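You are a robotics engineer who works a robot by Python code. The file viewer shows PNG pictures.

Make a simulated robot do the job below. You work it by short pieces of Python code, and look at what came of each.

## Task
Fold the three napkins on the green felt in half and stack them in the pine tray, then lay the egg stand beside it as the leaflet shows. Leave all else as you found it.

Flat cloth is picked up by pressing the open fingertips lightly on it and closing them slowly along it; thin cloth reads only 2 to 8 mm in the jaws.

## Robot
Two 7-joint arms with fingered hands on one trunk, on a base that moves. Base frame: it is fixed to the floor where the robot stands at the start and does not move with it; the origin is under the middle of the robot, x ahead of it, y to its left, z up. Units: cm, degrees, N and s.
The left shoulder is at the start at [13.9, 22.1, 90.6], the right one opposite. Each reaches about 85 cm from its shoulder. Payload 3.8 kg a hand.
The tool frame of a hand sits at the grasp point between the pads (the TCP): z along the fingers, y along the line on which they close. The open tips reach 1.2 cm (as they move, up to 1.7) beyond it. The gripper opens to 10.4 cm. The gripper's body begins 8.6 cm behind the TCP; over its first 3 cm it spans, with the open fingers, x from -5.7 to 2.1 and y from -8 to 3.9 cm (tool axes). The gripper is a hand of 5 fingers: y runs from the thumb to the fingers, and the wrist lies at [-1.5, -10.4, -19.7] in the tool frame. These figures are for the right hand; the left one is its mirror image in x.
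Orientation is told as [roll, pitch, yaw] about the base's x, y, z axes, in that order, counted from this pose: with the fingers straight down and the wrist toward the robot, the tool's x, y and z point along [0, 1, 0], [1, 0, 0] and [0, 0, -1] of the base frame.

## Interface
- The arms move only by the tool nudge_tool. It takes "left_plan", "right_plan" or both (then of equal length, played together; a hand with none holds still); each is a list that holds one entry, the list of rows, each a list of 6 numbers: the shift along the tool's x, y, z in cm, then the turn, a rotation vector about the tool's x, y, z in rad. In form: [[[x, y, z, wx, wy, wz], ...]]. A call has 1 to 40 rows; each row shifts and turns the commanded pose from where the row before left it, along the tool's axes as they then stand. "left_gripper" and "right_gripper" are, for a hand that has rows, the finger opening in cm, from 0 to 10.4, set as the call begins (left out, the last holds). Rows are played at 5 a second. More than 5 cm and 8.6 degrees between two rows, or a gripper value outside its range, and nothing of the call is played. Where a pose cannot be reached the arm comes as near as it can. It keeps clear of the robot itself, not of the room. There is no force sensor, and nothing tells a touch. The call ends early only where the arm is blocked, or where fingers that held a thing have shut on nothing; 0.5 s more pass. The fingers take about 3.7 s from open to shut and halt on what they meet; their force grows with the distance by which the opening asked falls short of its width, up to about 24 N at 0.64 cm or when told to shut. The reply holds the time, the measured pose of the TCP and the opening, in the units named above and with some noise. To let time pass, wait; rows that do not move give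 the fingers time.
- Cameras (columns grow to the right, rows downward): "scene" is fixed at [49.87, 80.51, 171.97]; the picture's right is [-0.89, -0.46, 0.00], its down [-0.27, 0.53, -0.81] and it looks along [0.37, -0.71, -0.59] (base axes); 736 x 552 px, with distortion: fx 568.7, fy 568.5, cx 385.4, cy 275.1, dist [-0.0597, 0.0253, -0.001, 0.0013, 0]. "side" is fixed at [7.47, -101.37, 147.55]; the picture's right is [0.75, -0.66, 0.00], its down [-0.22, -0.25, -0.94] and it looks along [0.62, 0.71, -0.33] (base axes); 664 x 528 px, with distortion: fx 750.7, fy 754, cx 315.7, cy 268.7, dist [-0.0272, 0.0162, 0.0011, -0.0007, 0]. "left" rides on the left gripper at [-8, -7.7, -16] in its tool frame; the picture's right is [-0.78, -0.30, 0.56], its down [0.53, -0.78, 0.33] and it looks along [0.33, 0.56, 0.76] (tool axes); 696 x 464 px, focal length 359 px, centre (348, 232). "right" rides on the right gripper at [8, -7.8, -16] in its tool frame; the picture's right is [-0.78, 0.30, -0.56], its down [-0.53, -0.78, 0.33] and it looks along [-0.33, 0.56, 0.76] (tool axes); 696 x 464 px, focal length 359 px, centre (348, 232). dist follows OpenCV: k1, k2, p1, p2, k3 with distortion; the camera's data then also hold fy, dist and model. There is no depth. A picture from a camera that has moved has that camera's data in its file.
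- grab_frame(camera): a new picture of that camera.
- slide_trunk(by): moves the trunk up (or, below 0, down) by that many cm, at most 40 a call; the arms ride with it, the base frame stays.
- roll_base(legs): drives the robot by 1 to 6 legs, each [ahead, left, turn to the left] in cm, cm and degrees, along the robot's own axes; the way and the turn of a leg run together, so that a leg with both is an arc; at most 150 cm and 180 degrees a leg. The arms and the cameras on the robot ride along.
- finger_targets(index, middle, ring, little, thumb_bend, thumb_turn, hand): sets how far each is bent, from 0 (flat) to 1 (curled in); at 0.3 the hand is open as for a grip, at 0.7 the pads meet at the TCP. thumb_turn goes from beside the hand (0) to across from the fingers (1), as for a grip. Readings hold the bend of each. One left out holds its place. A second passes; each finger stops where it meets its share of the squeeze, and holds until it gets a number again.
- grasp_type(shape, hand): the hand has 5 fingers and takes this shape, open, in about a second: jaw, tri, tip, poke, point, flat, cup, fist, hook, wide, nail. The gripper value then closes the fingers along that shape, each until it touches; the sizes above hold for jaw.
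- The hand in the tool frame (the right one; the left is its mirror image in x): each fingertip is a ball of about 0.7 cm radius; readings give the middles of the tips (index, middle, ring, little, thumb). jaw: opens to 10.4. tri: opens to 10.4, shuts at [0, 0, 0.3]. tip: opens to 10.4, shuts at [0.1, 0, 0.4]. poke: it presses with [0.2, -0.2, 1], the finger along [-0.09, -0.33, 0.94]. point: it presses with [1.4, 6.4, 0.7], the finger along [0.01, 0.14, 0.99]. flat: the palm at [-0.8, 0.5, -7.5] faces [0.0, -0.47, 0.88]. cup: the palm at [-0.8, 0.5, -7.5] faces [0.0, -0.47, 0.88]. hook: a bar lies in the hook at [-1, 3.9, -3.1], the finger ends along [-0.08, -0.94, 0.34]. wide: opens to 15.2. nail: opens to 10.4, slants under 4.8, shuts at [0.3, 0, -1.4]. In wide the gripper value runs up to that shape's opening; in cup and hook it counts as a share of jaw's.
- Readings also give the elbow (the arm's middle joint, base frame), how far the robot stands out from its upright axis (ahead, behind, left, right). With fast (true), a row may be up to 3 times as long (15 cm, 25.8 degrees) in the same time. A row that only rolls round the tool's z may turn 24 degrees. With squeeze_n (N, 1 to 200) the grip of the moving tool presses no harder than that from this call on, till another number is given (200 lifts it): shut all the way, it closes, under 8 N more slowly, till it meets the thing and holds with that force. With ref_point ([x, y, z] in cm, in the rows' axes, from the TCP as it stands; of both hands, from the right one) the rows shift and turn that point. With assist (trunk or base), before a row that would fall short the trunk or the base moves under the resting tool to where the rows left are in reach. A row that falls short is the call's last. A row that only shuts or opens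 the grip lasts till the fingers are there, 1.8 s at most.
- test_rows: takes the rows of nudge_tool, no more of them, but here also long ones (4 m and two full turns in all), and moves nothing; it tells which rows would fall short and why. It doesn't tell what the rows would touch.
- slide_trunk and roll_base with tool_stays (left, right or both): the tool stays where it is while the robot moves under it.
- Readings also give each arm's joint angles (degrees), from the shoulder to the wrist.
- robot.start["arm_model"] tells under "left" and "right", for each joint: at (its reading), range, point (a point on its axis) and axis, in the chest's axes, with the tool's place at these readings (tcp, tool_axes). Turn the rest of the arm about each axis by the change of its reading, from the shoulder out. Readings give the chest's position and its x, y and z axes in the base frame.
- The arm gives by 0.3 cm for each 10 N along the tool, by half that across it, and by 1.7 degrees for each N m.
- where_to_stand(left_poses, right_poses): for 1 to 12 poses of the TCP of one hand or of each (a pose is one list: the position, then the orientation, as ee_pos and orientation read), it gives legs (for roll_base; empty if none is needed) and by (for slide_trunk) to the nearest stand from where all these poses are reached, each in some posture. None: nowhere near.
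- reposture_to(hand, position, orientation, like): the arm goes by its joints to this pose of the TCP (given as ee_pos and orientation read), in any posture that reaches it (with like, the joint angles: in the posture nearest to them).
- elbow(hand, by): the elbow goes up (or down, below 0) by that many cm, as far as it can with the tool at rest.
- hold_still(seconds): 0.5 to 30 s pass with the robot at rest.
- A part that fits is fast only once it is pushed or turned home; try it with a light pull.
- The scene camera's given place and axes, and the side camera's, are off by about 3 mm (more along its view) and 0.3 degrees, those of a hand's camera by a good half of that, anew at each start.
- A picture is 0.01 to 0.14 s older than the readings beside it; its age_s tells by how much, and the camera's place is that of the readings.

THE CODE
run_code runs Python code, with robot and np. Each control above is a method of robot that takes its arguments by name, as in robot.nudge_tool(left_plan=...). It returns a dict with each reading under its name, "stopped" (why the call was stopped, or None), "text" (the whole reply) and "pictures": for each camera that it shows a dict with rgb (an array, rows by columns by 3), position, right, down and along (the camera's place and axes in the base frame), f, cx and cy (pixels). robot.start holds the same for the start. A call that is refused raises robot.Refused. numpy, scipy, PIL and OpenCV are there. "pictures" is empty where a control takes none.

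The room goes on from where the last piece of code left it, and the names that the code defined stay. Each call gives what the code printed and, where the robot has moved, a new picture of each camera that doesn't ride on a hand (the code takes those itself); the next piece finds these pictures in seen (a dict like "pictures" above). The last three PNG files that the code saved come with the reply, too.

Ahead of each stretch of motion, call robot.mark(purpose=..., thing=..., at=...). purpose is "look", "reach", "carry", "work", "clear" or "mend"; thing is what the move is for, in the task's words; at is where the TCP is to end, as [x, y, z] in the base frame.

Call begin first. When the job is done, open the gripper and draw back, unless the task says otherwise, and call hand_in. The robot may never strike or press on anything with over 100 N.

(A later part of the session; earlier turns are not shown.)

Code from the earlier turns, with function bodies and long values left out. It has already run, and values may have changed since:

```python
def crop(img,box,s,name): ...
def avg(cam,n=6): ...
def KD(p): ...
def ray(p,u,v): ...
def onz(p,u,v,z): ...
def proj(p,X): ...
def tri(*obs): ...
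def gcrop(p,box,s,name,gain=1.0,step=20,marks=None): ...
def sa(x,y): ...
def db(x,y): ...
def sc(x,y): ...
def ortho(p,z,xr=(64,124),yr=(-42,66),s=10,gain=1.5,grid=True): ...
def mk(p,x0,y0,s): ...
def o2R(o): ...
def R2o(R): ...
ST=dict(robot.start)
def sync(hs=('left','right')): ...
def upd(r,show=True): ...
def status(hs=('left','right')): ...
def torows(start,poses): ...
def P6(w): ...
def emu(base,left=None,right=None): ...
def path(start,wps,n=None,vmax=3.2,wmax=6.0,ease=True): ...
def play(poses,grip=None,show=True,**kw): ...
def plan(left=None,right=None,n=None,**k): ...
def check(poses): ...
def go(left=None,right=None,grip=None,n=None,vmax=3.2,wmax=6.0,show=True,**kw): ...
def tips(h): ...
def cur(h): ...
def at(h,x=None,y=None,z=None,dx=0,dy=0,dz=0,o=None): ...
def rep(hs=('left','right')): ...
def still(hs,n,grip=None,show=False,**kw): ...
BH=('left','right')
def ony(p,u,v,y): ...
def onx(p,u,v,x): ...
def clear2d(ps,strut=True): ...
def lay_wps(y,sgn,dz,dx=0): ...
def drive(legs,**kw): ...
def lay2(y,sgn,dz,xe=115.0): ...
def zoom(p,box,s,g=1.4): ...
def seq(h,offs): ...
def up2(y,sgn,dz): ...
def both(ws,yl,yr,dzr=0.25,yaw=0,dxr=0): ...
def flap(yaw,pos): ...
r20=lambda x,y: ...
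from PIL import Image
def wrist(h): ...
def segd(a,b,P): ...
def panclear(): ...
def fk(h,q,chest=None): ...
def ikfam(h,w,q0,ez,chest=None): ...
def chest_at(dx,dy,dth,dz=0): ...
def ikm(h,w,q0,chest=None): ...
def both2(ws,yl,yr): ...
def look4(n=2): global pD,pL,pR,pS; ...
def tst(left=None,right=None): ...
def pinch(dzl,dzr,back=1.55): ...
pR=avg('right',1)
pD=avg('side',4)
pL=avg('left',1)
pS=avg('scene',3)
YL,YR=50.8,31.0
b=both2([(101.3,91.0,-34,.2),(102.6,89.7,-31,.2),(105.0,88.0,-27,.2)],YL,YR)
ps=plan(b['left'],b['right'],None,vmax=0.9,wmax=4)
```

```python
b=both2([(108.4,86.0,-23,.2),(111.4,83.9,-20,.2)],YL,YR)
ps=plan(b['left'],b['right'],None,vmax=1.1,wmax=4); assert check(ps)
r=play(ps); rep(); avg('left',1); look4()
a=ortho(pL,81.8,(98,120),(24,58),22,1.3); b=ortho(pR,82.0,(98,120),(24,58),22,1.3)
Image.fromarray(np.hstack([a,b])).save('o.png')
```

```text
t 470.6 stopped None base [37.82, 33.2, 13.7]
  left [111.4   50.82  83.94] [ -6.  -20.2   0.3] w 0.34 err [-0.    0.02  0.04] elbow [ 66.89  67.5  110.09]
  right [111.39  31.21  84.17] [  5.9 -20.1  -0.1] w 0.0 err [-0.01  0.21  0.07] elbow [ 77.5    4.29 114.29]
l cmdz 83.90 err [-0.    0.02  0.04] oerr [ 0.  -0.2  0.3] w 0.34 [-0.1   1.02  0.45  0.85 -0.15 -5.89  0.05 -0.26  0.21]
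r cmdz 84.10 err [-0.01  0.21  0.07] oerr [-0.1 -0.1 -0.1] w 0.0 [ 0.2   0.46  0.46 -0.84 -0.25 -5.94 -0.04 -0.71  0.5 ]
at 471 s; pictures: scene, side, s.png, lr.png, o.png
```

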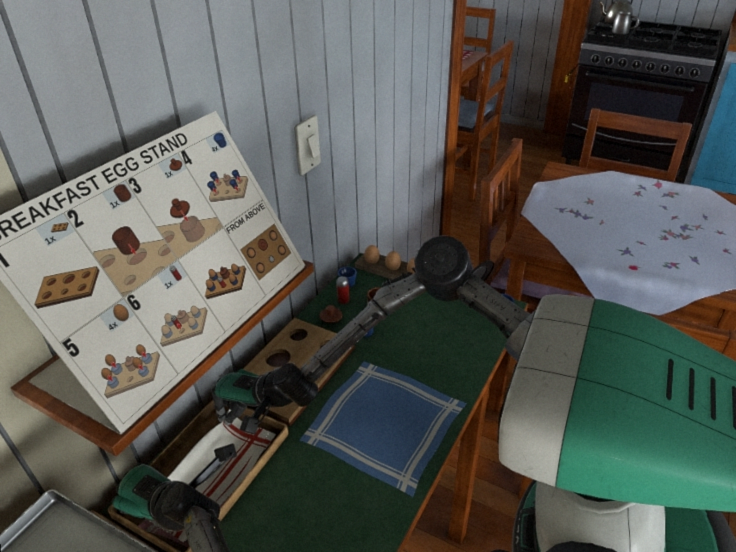

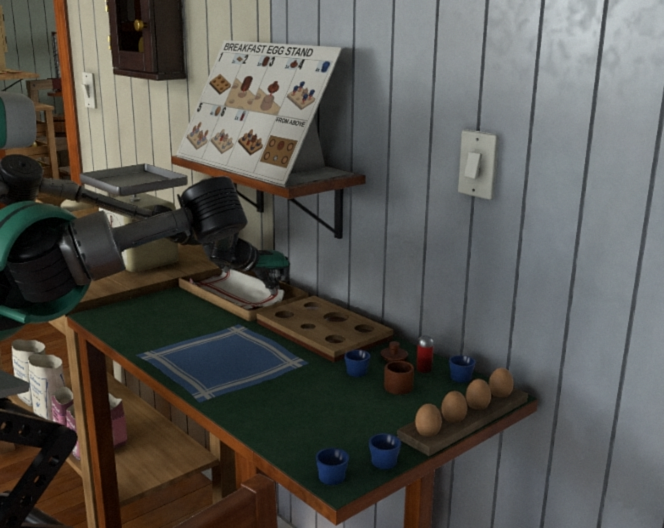

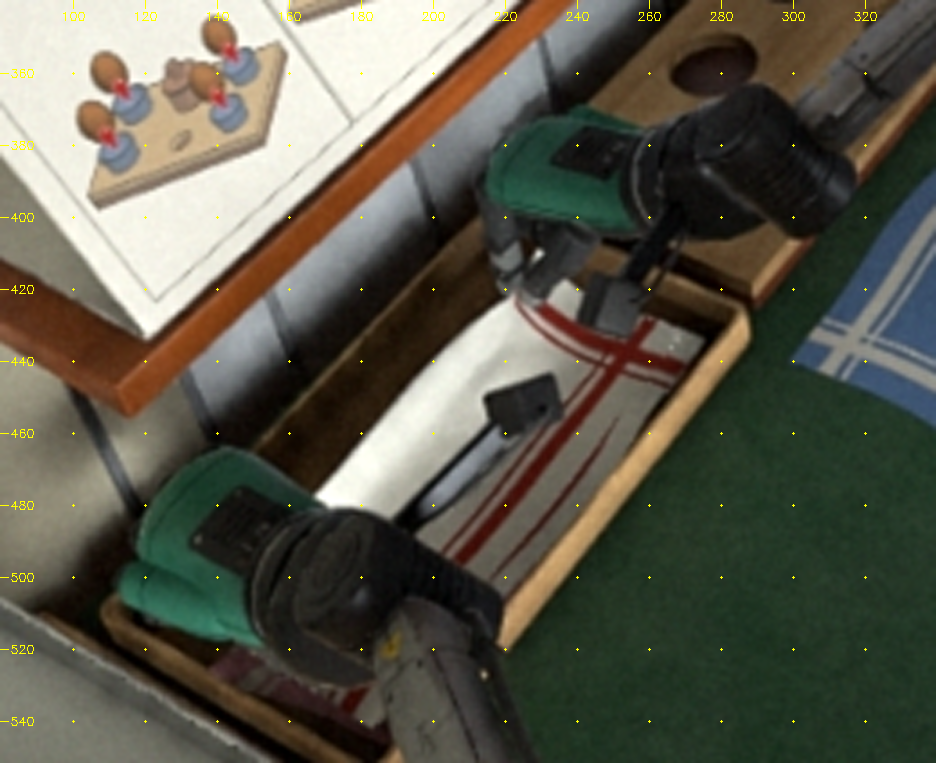

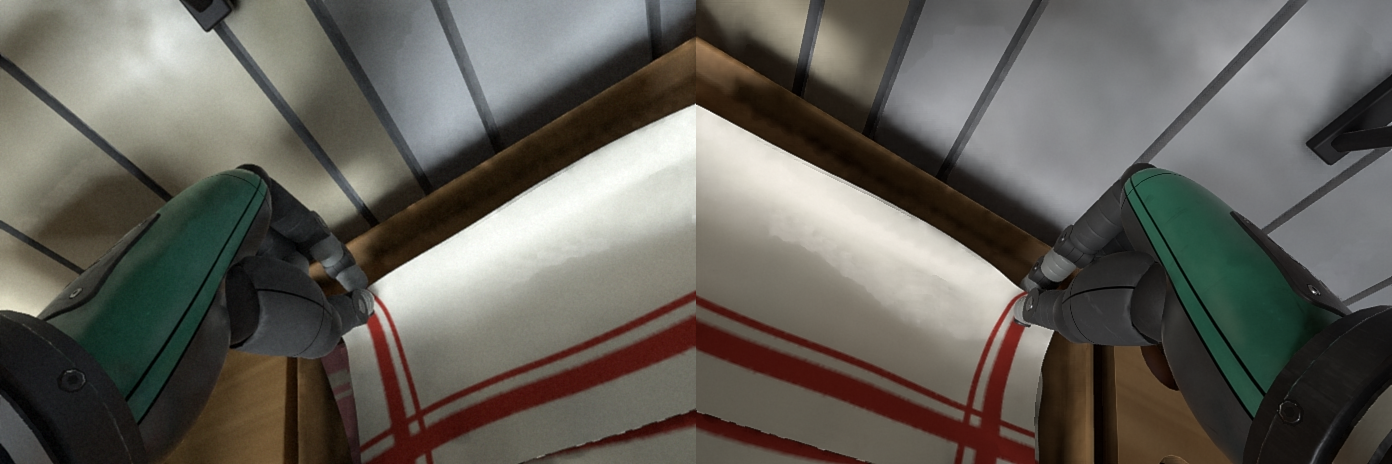

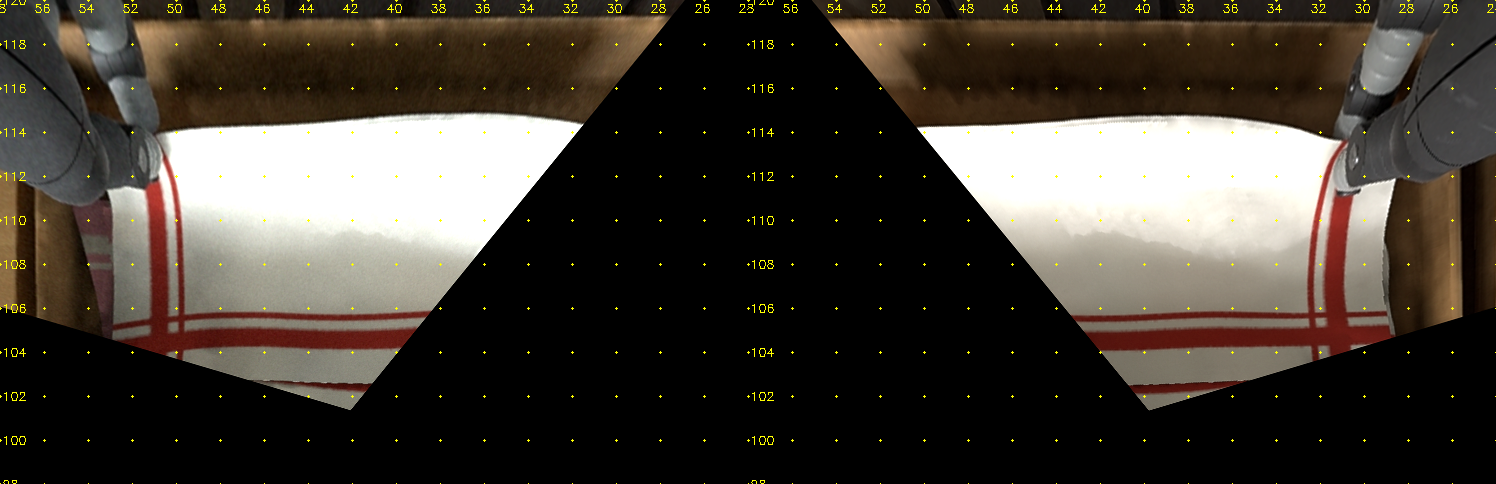

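```python
b=both2([(111.5,83.15,-20,.2)],YL,YR); r=go(**b,n=3,show=False); rep()
robot.mark(purpose='clear',thing='white napkin',at=[104,31.0,88.5])
ps={h:seq(h,[(-0.05,0,0.03),(-0.15,0,0.15),(-0.3,0,0.4),(-0.5,0,0.8),(-0.7,0,1.4)]) for h in BH}
r=play(ps,2.4,False)
b=both2([(109.5,86.5,-20,.2),(104,88.6,-16,.2)],YL,YR); r=go(**b,grip=3.4,vmax=2.0,show=False); rep(); avg('left',1); look4()
a=ortho(pL,81.8,(96,120),(24,58),22,1.3); b=ortho(pR,82.0,(96,120),(24,58),22,1.3)
Image.fromarray(np.hstack([a,b])).save('o.png'); gcrop(pD,(160,240,340,340),5,'d.png',1.5,20); gcrop(pS,(80,340,340,552),3.6,'s.png',1.4,20)
```

```text
l cmdz 83.15 err [-0.03  0.04  0.02] oerr [ 0.  -0.2  0.3] w 0.34 [-0.1   1.02  0.45  0.85 -0.15 -5.89  0.05 -0.26  0.21]
r cmdz 83.35 err [0.06 0.12 0.11] oerr [-0.  -0.1 -0.1] w 0.0 [ 0.2   0.46  0.46 -0.84 -0.25 -5.94 -0.04 -0.71  0.5 ]
l cmdz 88.60 err [-0.03  0.03  0.04] oerr [-0.2 -0.3  0.2] w 3.57 [-0.04  2.37  0.42  0.84 -0.28 -4.68  0.   -2.49  0.27]
r cmdz 88.80 err [-0.04  0.13  0.04] oerr [-0.1 -0.1 -0.1] w 3.15 [ 0.    2.36  0.4  -0.84 -0.44 -4.68 -0.03 -2.48  0.25]
at 476 s; pictures: scene, side, o.png, d.png, s.png
```

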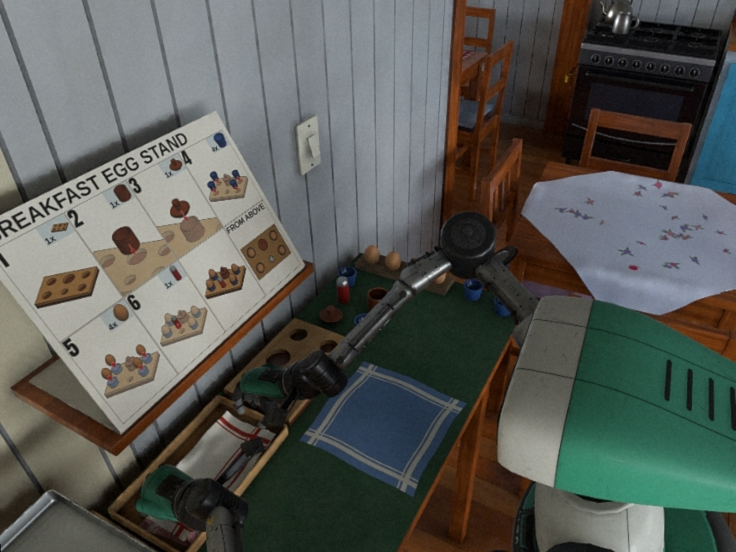

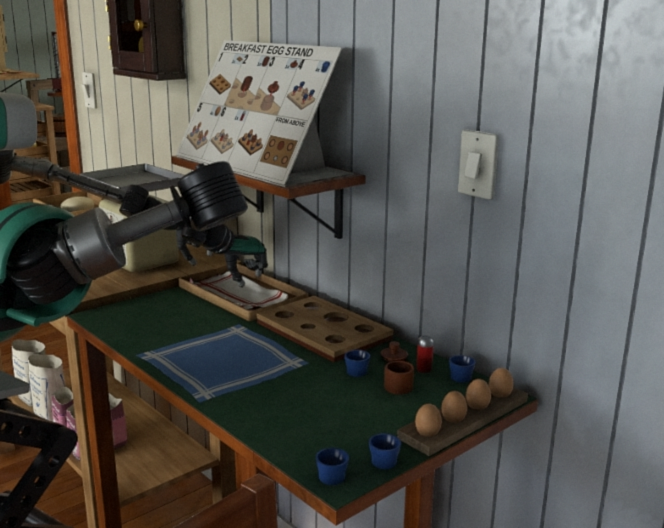

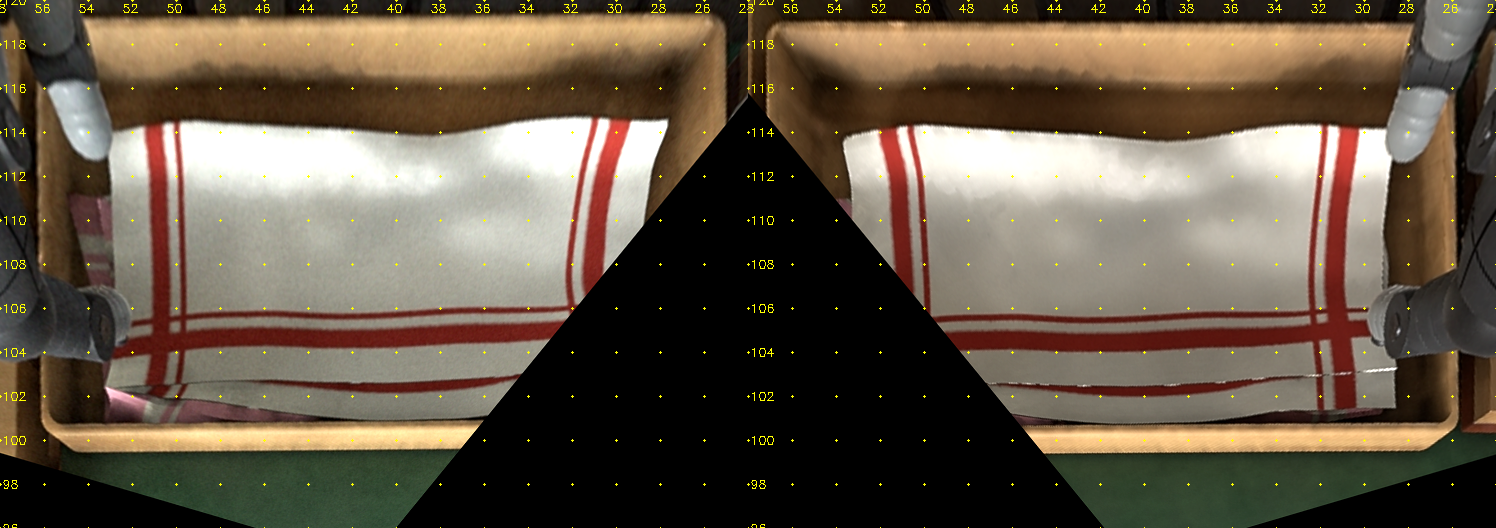

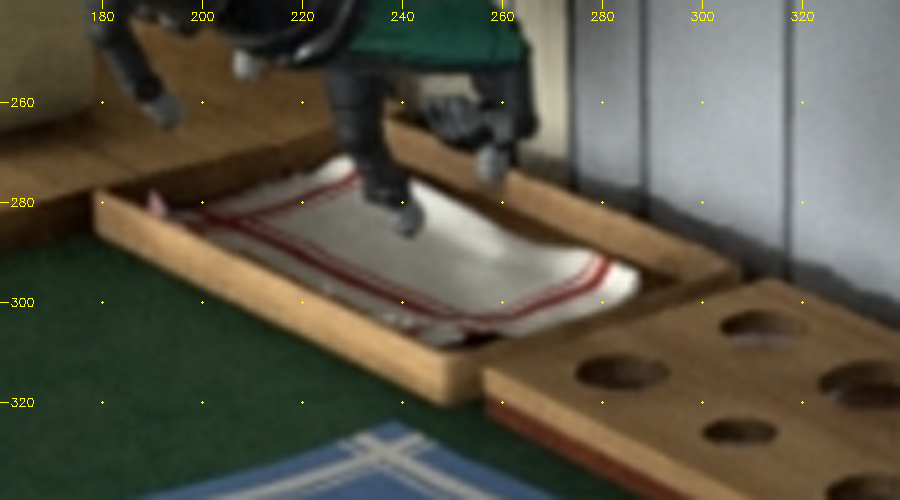

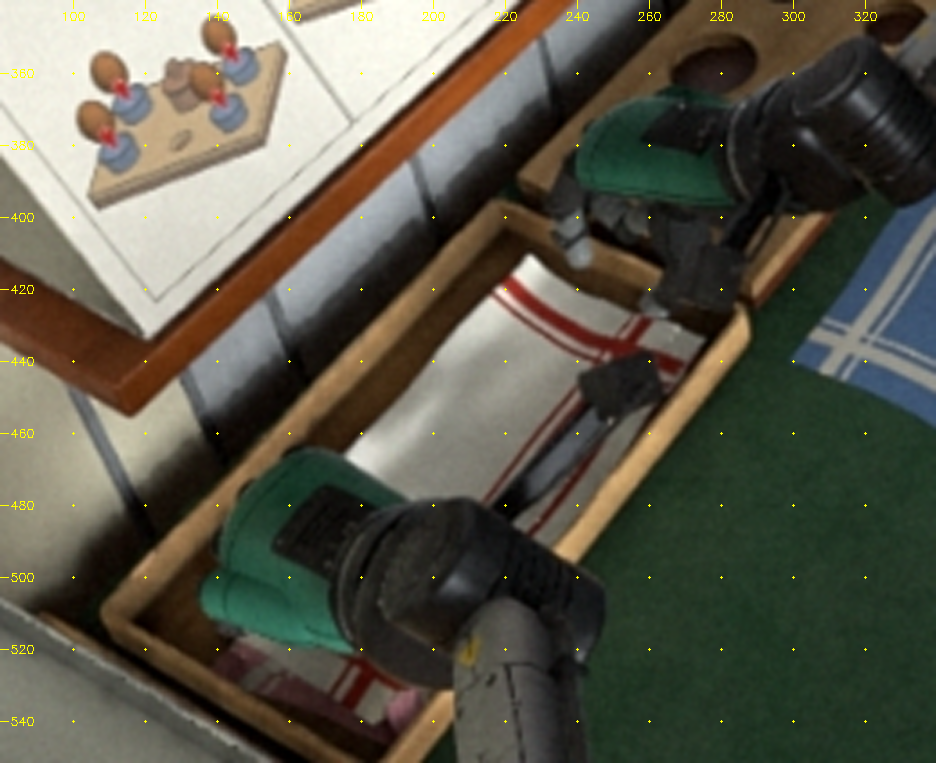

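```python
L=[[95,42,89.5,-6,-8,0],[83.9,23.6,85,-6,-1.5,0],[83.9,23.6,81.1,-6,-1.5,0],[86.3,23.6,81.1,-6,-1.5,0],[86.3,23.6,92,-6,-4,0],[89,33,96.5,-6,-15,0]]
R_=[[95,22.5,89.7,6,-8,0],[83.3,4.2,85.3,6,-1.5,0],[83.3,4.2,81.35,6,-1.5,0],[85.7,4.2,81.35,6,-1.5,0],[86,4.2,92.3,6,-4,0],[89,13.6,96.7,6,-15,0]]
b=both([(95,96.8,-30),(101.4,96.5,-38),(101.3,92,-34),(109,87,-24),(112,83.5,-20)],50.6,31.2)
tst(L+b['left'],R_+b['right'])
tst(L[:3],R_[:3])
print(ST['right_joint angles'],ST['left_joint angles'])
```

```text
['right hand would fall short: row 6, 7 (row 6: joint 4 at its end (1 is at the shoulder); short by 3.6 cm and 4.0 degrees; another posture of the arm reaches the last pose; with assist the robot looks for a place from which the rows are in reach)']
['every row is in reach']
[-46.4, 137.2, 48.0, 109.4, 44.3, -54.2, 103.6] [121.0, 25.6, -119.9, 88.1, 53.4, -34.7, 79.5]
at 476 s; pictures: scene, side
```

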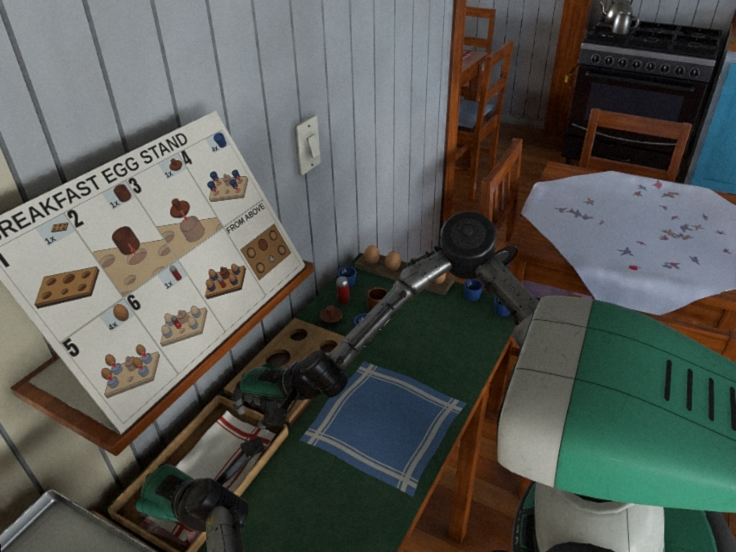

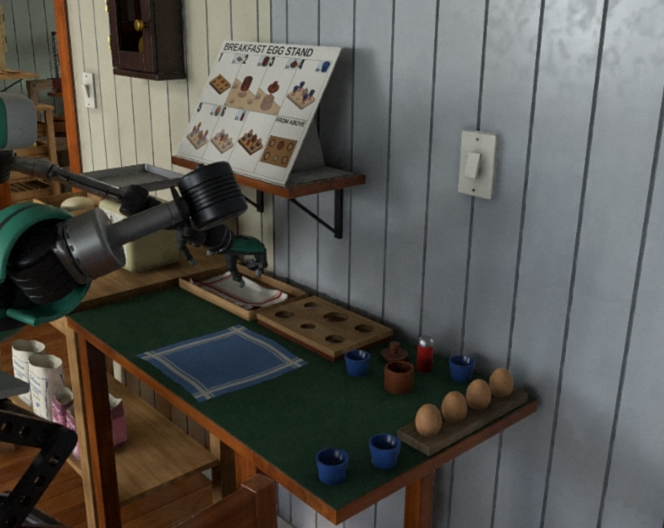

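```python
L2=L[:4]+[[86.5,23.6,90,-6,-1,0],[90,26,96.3,-6,-3,0],[93,38,96.5,-6,-12,0]]
R2=R_[:4]+[[86.2,4.2,90.3,6,-1,0],[90,6.6,96.5,6,-3,0],[93,18.6,96.7,6,-12,0]]
b=both([(96,96.6,-30),(101.4,96.5,-38),(101.3,92,-34),(109,87,-24),(112,83.5,-20)],50.6,31.2)
tst(L2+b['left'],R2+b['right'])
robot.mark(purpose='reach',thing='blue napkin',at=[83.3,4.2,81.4])
ps=plan([[95,42,89.8,-6,-8,0],[86,26.5,88.5,-6,-2,0],[83.9,23.6,85.6,-6,-1.5,0]],[[95,22.5,90,6,-8,0],[85.5,7.1,88.7,6,-2,0],[83.3,4.2,85.8,6,-1.5,0]],None,vmax=3.0)
print(clear2d(ps['left']),clear2d(ps['right'])); assert check(ps)
r=play(ps,4.8); rep(); print(ST['right_joint angles'],ST['left_joint angles'])
avg('left',1); pL=avg('left',3); pR=avg('right',3); pS=avg('scene',3)
a=ortho(pL,80.3,(68,102),(-2,30),22,1.5); b=ortho(pR,80.55,(68,102),(-2,30),22,1.5)
Image.fromarray(np.hstack([a,b])).save('o.png')
gcrop(pS,(80,340,340,552),3.6,'s.png',1.4,20)
```

```text
['every row is in reach']
(np.float64(8.298224152928128), 'strut', 0) (np.float64(8.140173384058185), 'strut', 0)
t 479.4 stopped None base [37.82, 33.2, 13.7]
  left [83.96 23.52 85.65] [-6.1 -1.7  0.1] w 4.79 err [ 0.06 -0.08  0.05] elbow [ 68.5   58.4  113.89]
  right [83.24  4.45 85.9 ] [ 5.8 -1.6 -0.2] w 4.6 err [-0.06  0.25  0.1 ] elbow [ 43.91 -11.3   93.7 ]
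l cmdz 85.60 err [ 0.06 -0.08  0.05] oerr [-0.1 -0.2  0.1] w 4.79 [-0.05  3.07  0.38  0.84 -0.28 -4.68 -0.02 -3.23  0.31]
r cmdz 85.80 err [-0.06  0.25  0.1 ] oerr [-0.2 -0.1 -0.2] w 4.6 [ 0.05  3.05  0.42 -0.84 -0.44 -4.68  0.02 -3.16  0.35]
[-33.2, 45.8, 53.8, 143.4, 56.9, -75.5, 29.8] [116.1, -4.0, -104.3, 100.4, 59.7, -70.4, 102.9]
at 479 s; pictures: scene, side, o.png, s.png
```

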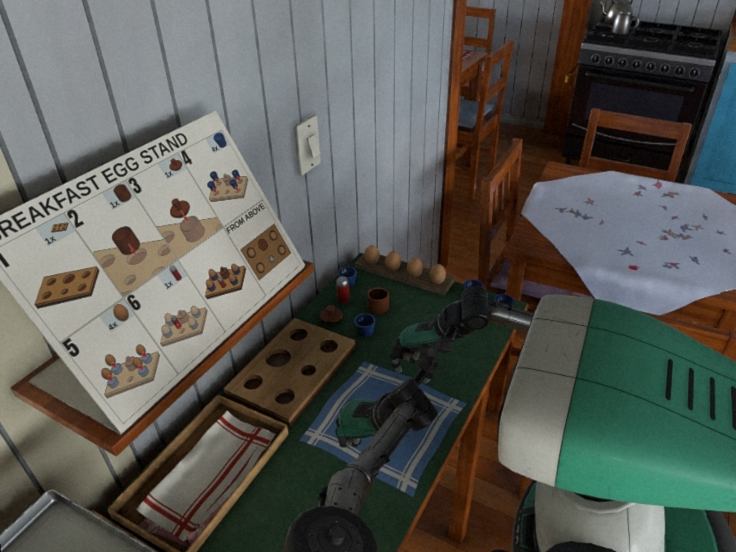

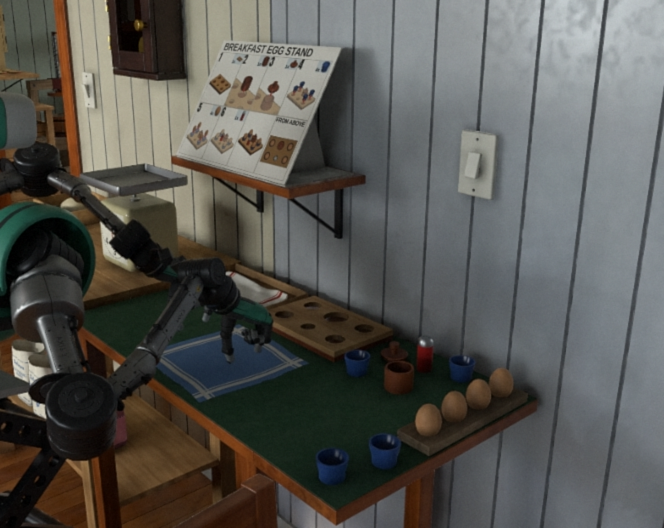

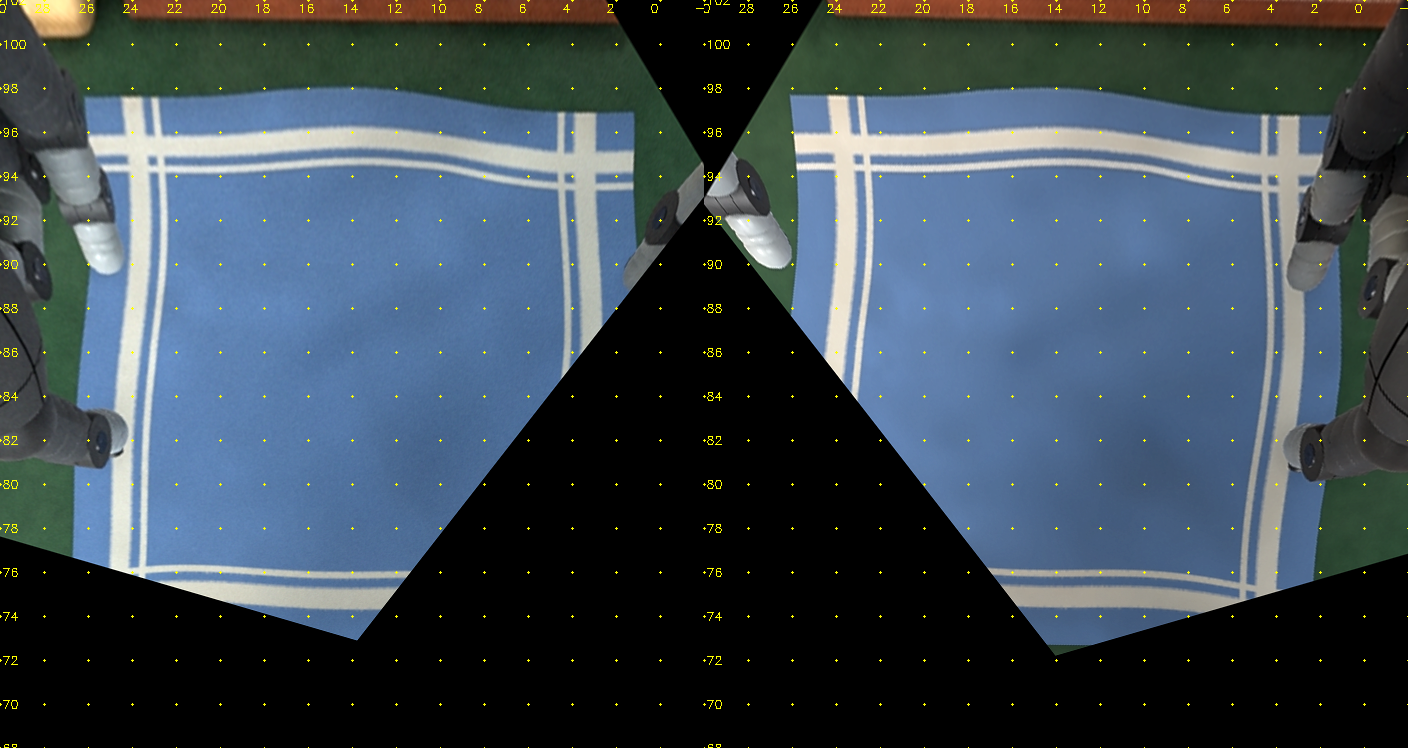

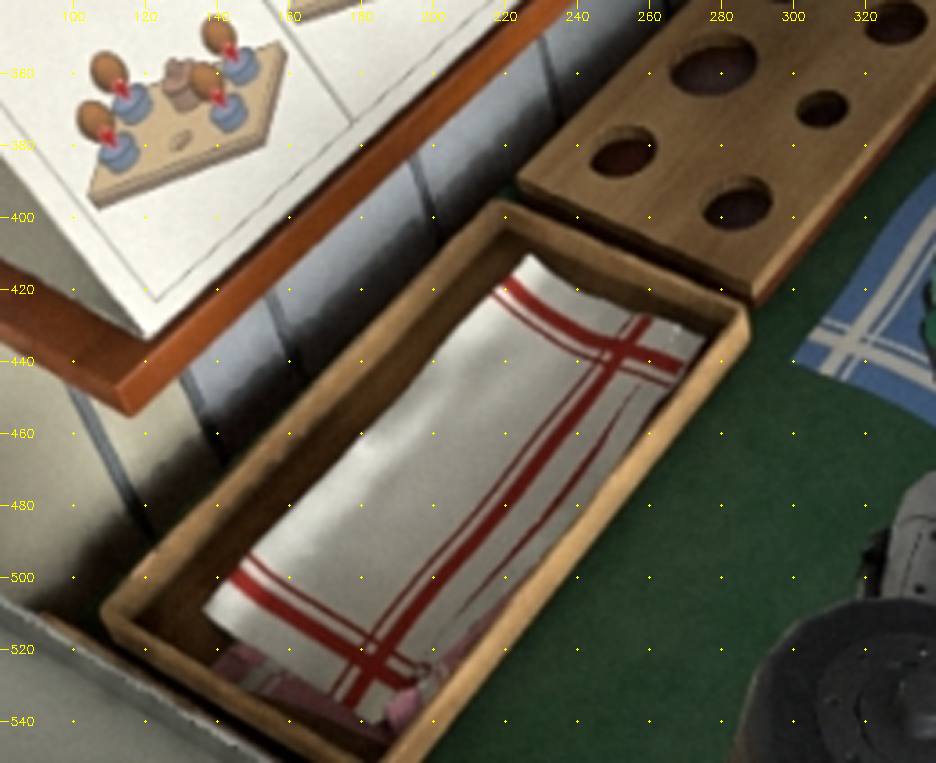

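```python
r=go(left=[[84.3,23.6,82.6,-6,-1.8,0],[84.3,23.6,81.15,-6,-1.8,0]],right=[[83.5,3.8,82.85,6,-1.8,0],[83.5,3.8,81.4,6,-1.8,0]],n=6,show=True); rep(); print(tips('left')[[0,4]],tips('right')[[0,4]],ST['right_joint angles'])
```

```text
t 481.0 stopped None base [37.82, 33.2, 13.7]
  left [84.25 23.49 81.43] [-6.2 -1.5  0.2] w 4.83 err [-0.05 -0.11  0.28] elbow [ 69.01  59.09 107.11]
  right [83.44  3.94 81.68] [ 6.  -1.9 -0.1] w 4.64 err [-0.06  0.14  0.28] elbow [ 42.3  -10.61  93.3 ]
l cmdz 81.15 err [-0.05 -0.11  0.28] oerr [-0.2  0.3  0.2] w 4.83 [-0.05  3.07  0.38  0.84 -0.28 -4.68 -0.02 -3.23  0.31]
r cmdz 81.40 err [-0.06  0.14  0.28] oerr [-0.  -0.1 -0.1] w 4.64 [ 0.05  3.05  0.42 -0.84 -0.44 -4.68  0.02 -3.16  0.35]
[[87.33 23.41 81.14]
 [81.03 23.43 81.04]] [[86.5   4.03 81.37]
 [80.29  4.   81.23]] [-35.6, 42.9, 47.5, 140.7, 51.0, -67.9, 27.5]
at 481 s; pictures: scene, side
```

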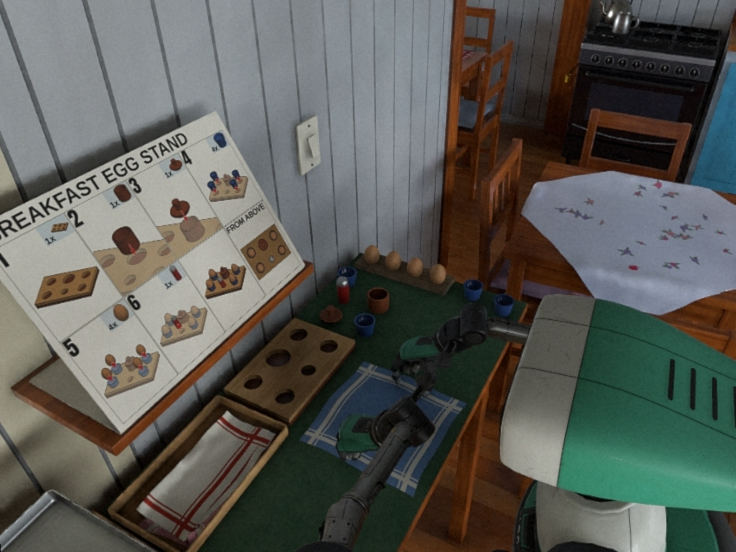

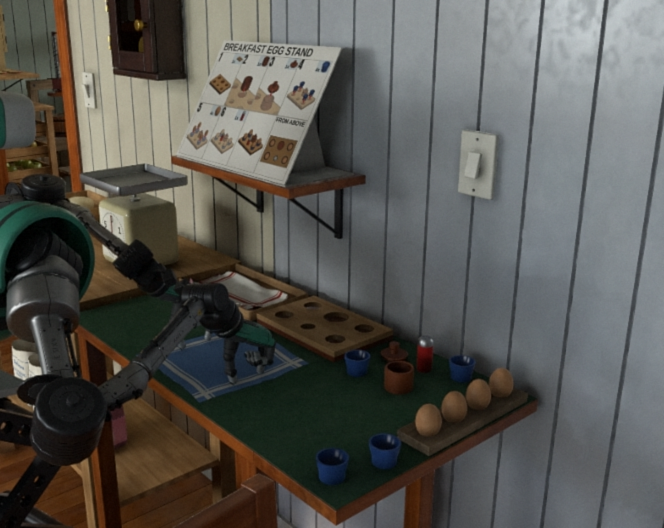

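```python
robot.mark(purpose='work',thing='blue napkin: pinch the fold line',at=[85.7,3.9,81.5])
fr=[0.14,0.34,0.56,0.78,0.95,1]
r=play({h:seq(h,[(1.5*f,0,0.02*f) for f in fr]) for h in BH},1.7,False,squeeze_n=12); rep()
pR=avg('right',1); pL=avg('left',1)
a=ortho(pL,80.3,(68,102),(-2,30),22,1.5); b=ortho(pR,80.55,(68,102),(-2,30),22,1.5)
Image.fromarray(np.hstack([a,b])).save('o.png')
Image.fromarray(np.hstack([zoom(pL,(200,120,520,400),2,1.3),zoom(pR,(176,120,496,400),2,1.3)])).save('lr.png')
```

```text
l cmdz 81.17 err [-0.14 -0.08  0.1 ] oerr [0.1 0.1 0.1] w 1.79 [-0.13  0.77  0.17  1.   -0.45 -4.93 -0.11 -1.2   0.06]
r cmdz 81.42 err [-0.13  0.2   0.2 ] oerr [ 0.1 -0.2 -0.1] w 1.63 [ 0.07  1.67  0.41 -0.78 -0.23 -4.71  0.1  -1.48  0.29]
at 483 s; pictures: scene, side, o.png, lr.png
```

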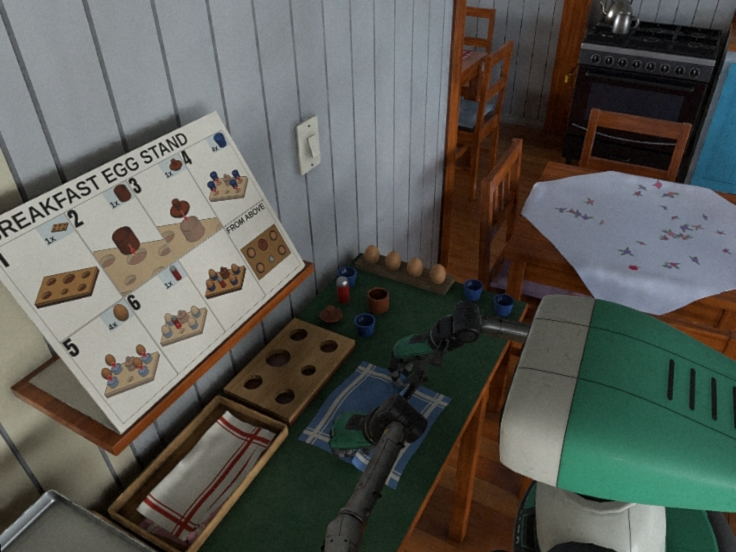

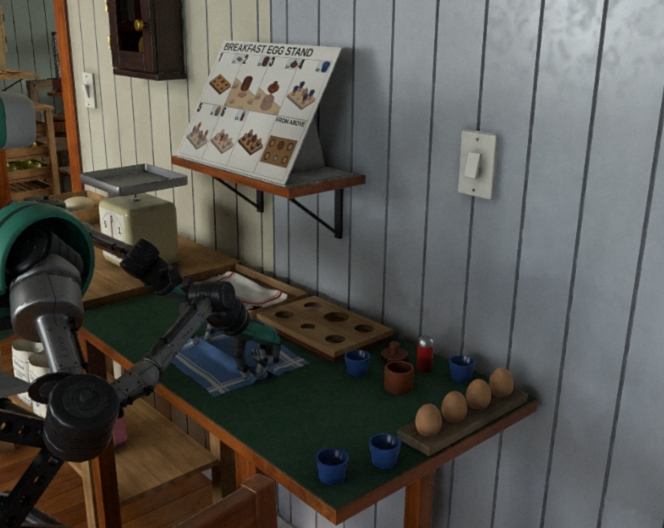

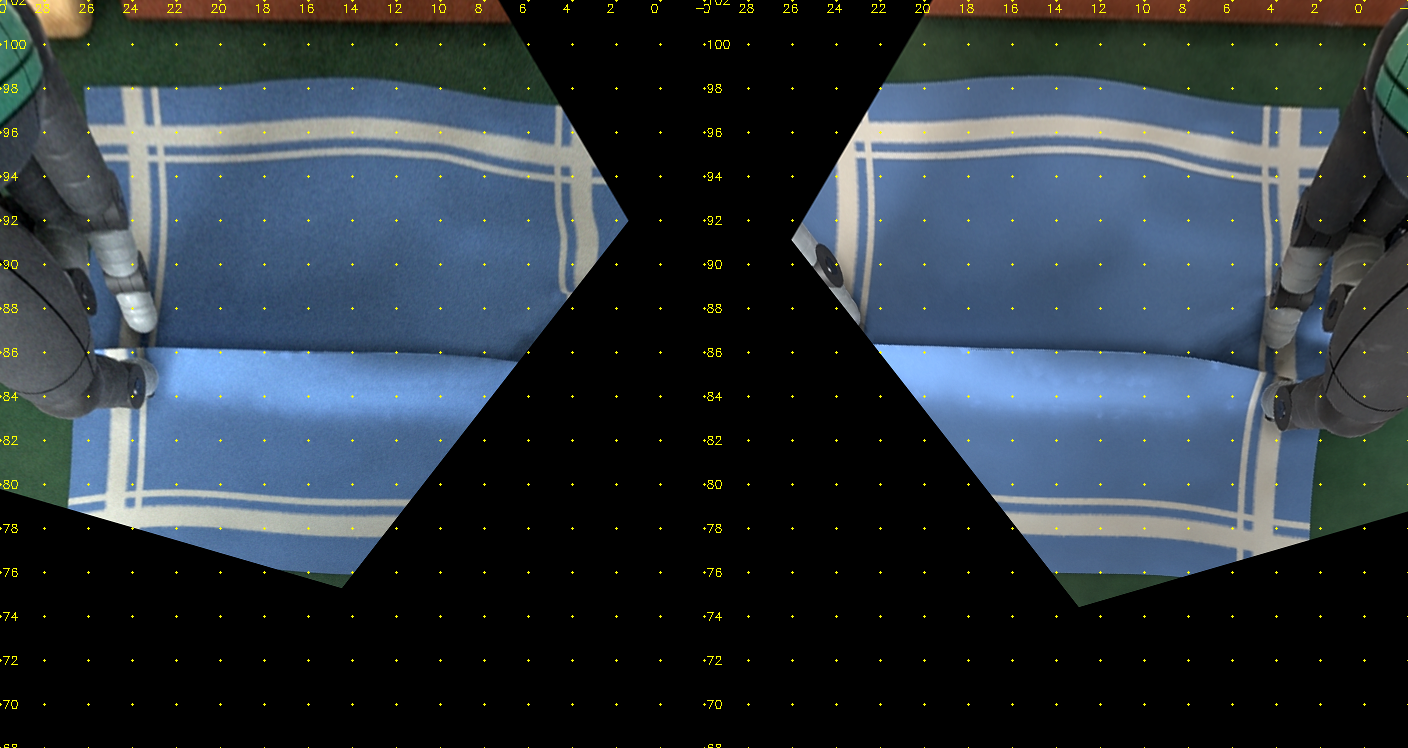

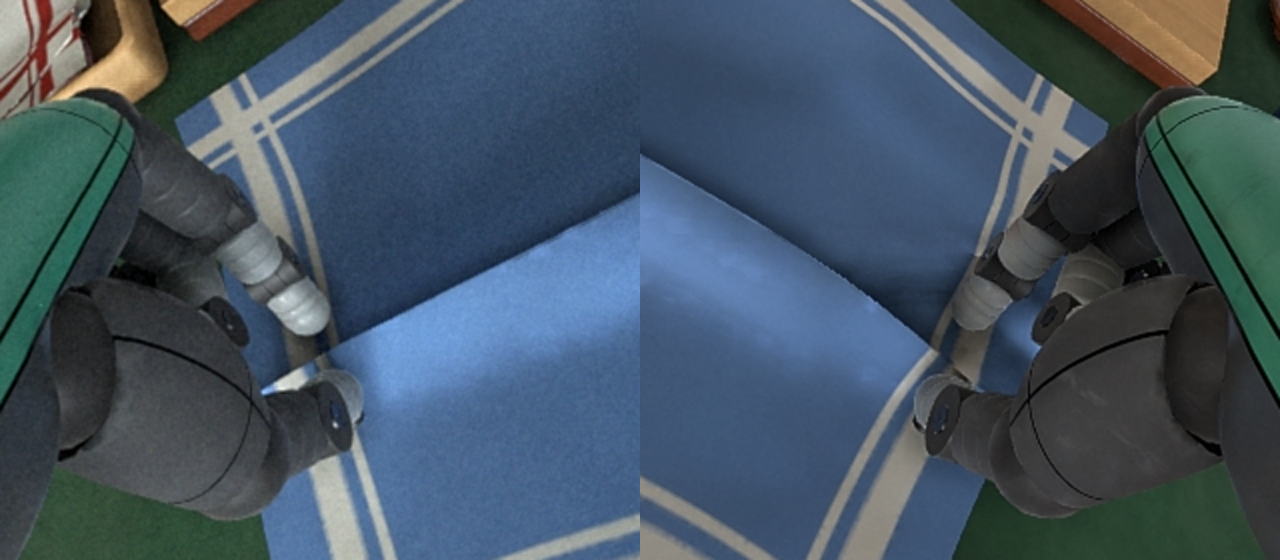

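```python
pD=avg('side',6); pR=avg('right',2)
gcrop(pD,(200,335,310,405),9,'d.png',1.9,10)
gcrop(pR,(270,230,410,350),7,'r.png',1.8,20)
print(tips('right')[[0,4]],tips('left')[[0,4]])
```

```text
[[86.55  4.11 81.28]
 [83.4   4.13 81.29]] [[86.43 23.37 81.14]
 [84.46 23.4  81.19]]
at 483 s; pictures: d.png, r.png
```

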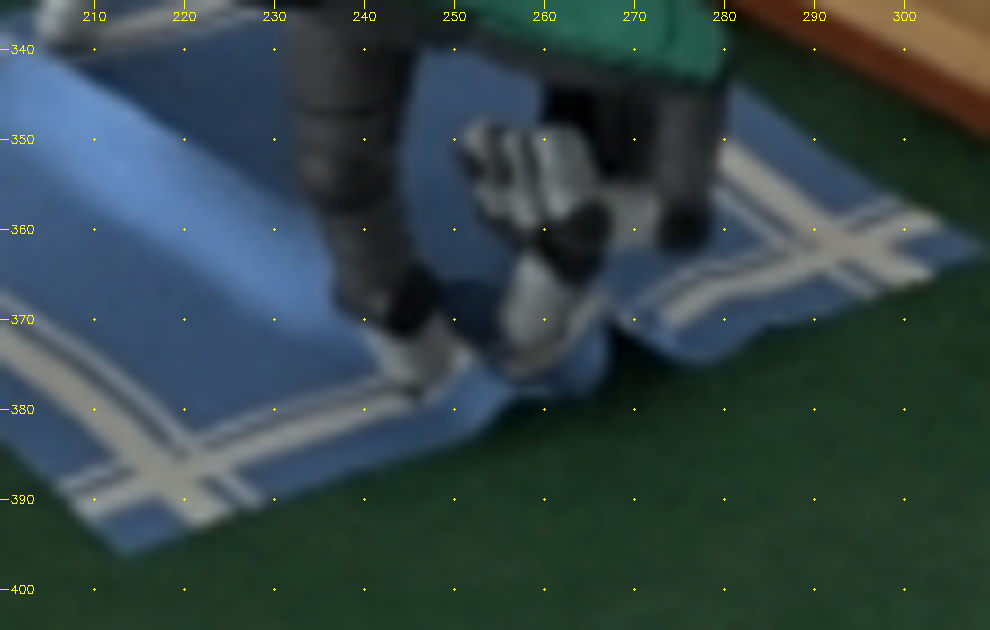

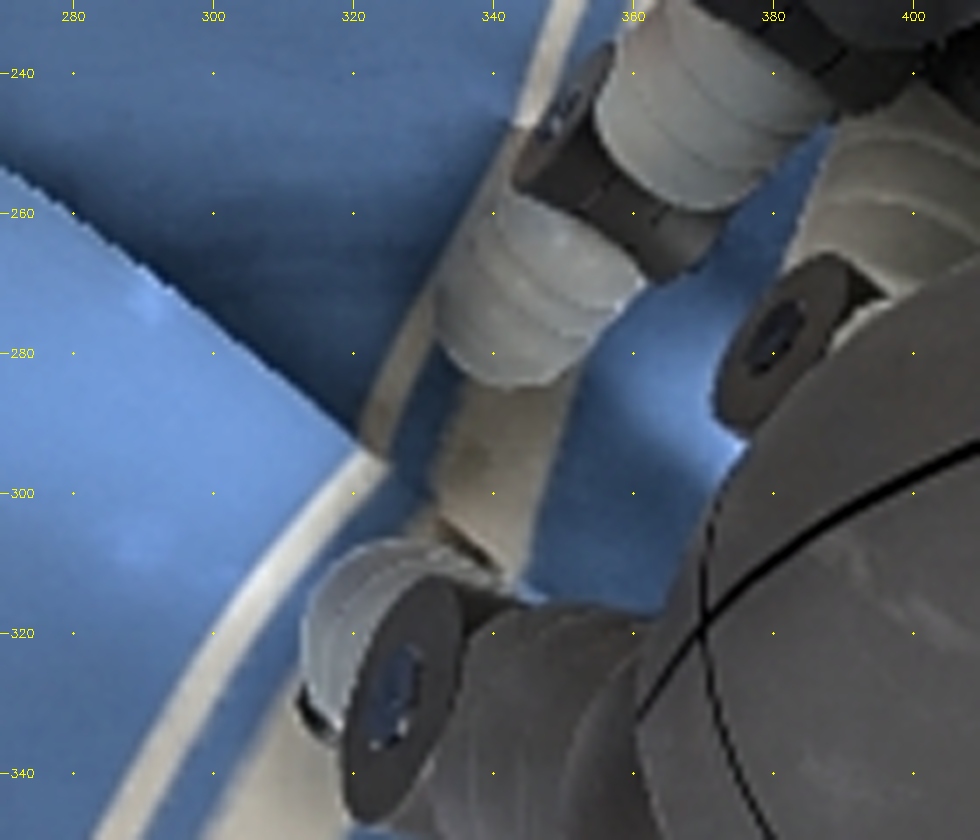

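```python
ps={'left':seq('left',[(0.1,0,0),(0.25,0,0),(0.35,0,0),(0.4,0,0.03),(0.4,0,0.1),(0.4,0,0.1)]),
    'right':seq('right',[(0.05,0,0.5),(0.15,0,1.3),(0.3,0,2.0),(0.5,0,2.4),(0.6,0,2.5),(0.6,0,2.5)])}
r=play(ps,{'left':0.0,'right':3.6},False,squeeze_n=12)
r=go(left=[at('left',z=82.6)],n=2,show=False); rep()
avg('left',1); pR=avg('right',2); pL=avg('left',2); pD=avg('side',4)
a=ortho(pL,80.3,(68,102),(-2,30),22,1.5); b=ortho(pR,80.55,(68,102),(-2,30),22,1.5)
Image.fromarray(np.hstack([a,b])).save('o.png')
gcrop(pD,(160,310,310,405),6.5,'d.png',1.9,10); print(tips('right')[[0,4]],tips('left')[[0,4]])
```

```text
l cmdz 82.60 err [ 0.04 -0.14  0.  ] oerr [ 0.1 -0.1  0.1] w 0.0 [-0.39  0.4   0.5   0.9  -0.3  -5.86 -0.15 -0.64  0.13]
r cmdz 83.92 err [-0.05  0.2   0.05] oerr [ 0.1 -0.2 -0.1] w 3.53 [ 0.    2.49  0.4  -0.78 -0.23 -4.71  0.02 -2.56  0.38]
[[88.05  4.04 83.66]
 [83.    4.06 83.51]] [[86.66 23.02 82.16]
 [85.6  23.3  82.46]]
at 486 s; pictures: scene, side, o.png, d.png
```

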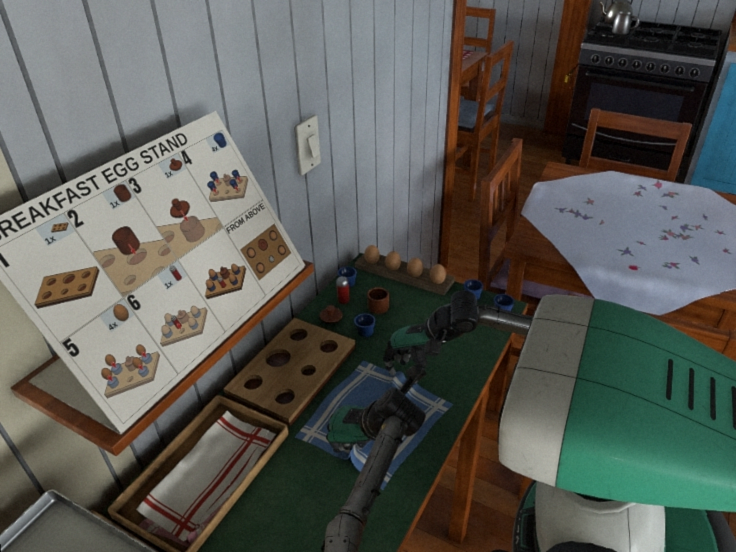

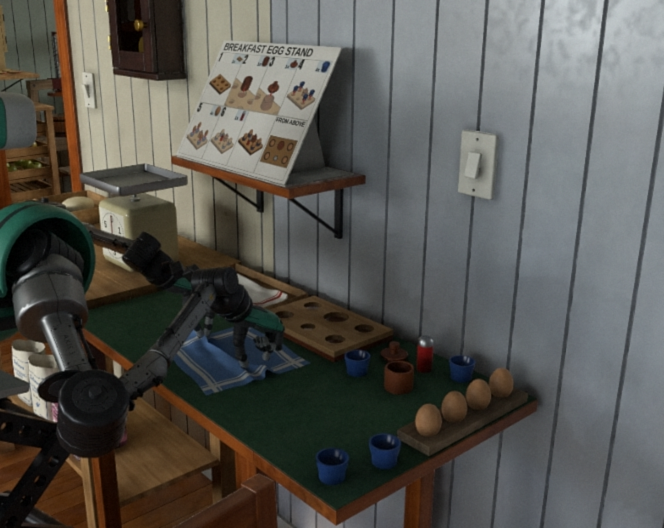

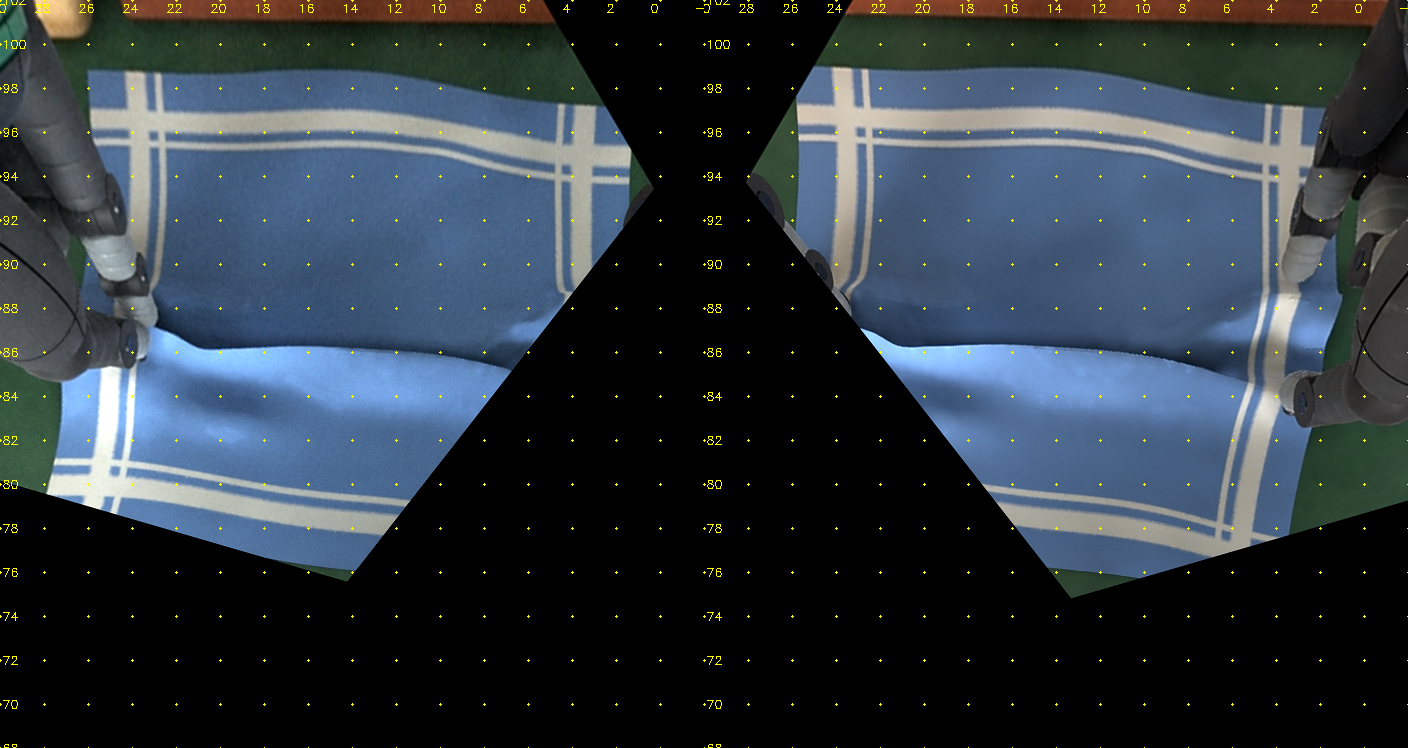

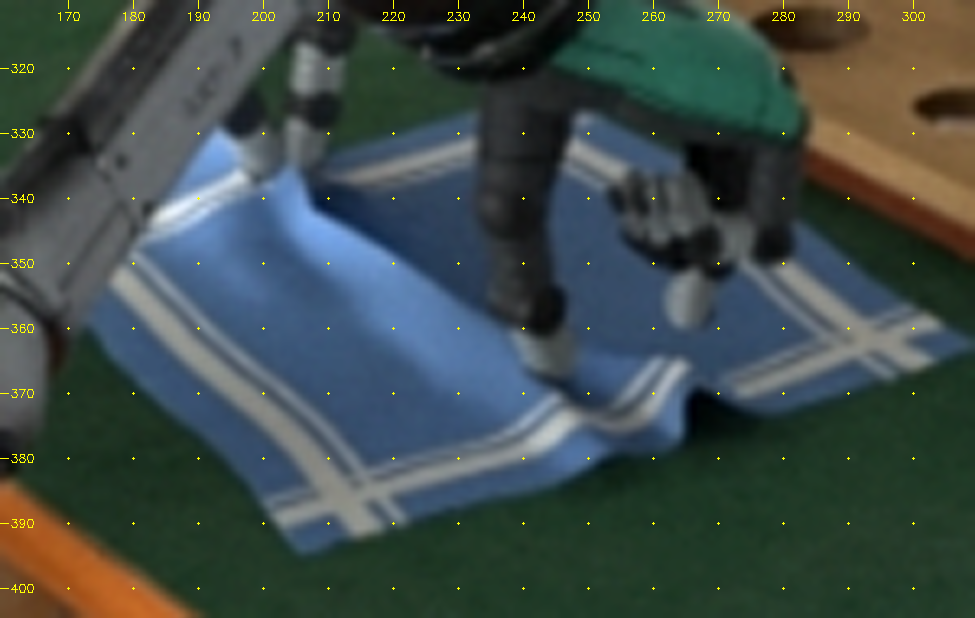

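```python
robot.mark(purpose='reach',thing='blue napkin: fold line at the right edge',at=[85.4,4.3,81.4])
ps=plan(None,[[85.4,4.2,83.6,6,0.5,0],[85.4,4.2,81.35,6,0.5,0]],7); assert check(ps)
r=play(ps,2.1,False); rep(['right']); print(tips('right')[[0,4]])
pR=avg('right',1); pR=avg('right',2); pD=avg('side',4)
gcrop(pD,(200,335,310,405),9,'d.png',1.9,10)
gcrop(pR,(250,220,410,370),6,'r.png',1.8,20)
Image.fromarray(ortho(pR,80.55,(68,102),(-2,30),22,1.5)).save('o.png')
```

```text
r cmdz 81.35 err [0.   0.22 0.3 ] oerr [ 0.1 -0.2 -0.1] w 1.94 [ 0.07  1.77  0.32 -0.78 -0.35 -4.66  0.05 -1.91  0.26]
[[87.17  4.52 81.33]
 [83.49  4.5  81.41]]
at 488 s; pictures: scene, side, d.png, r.png, o.png
```

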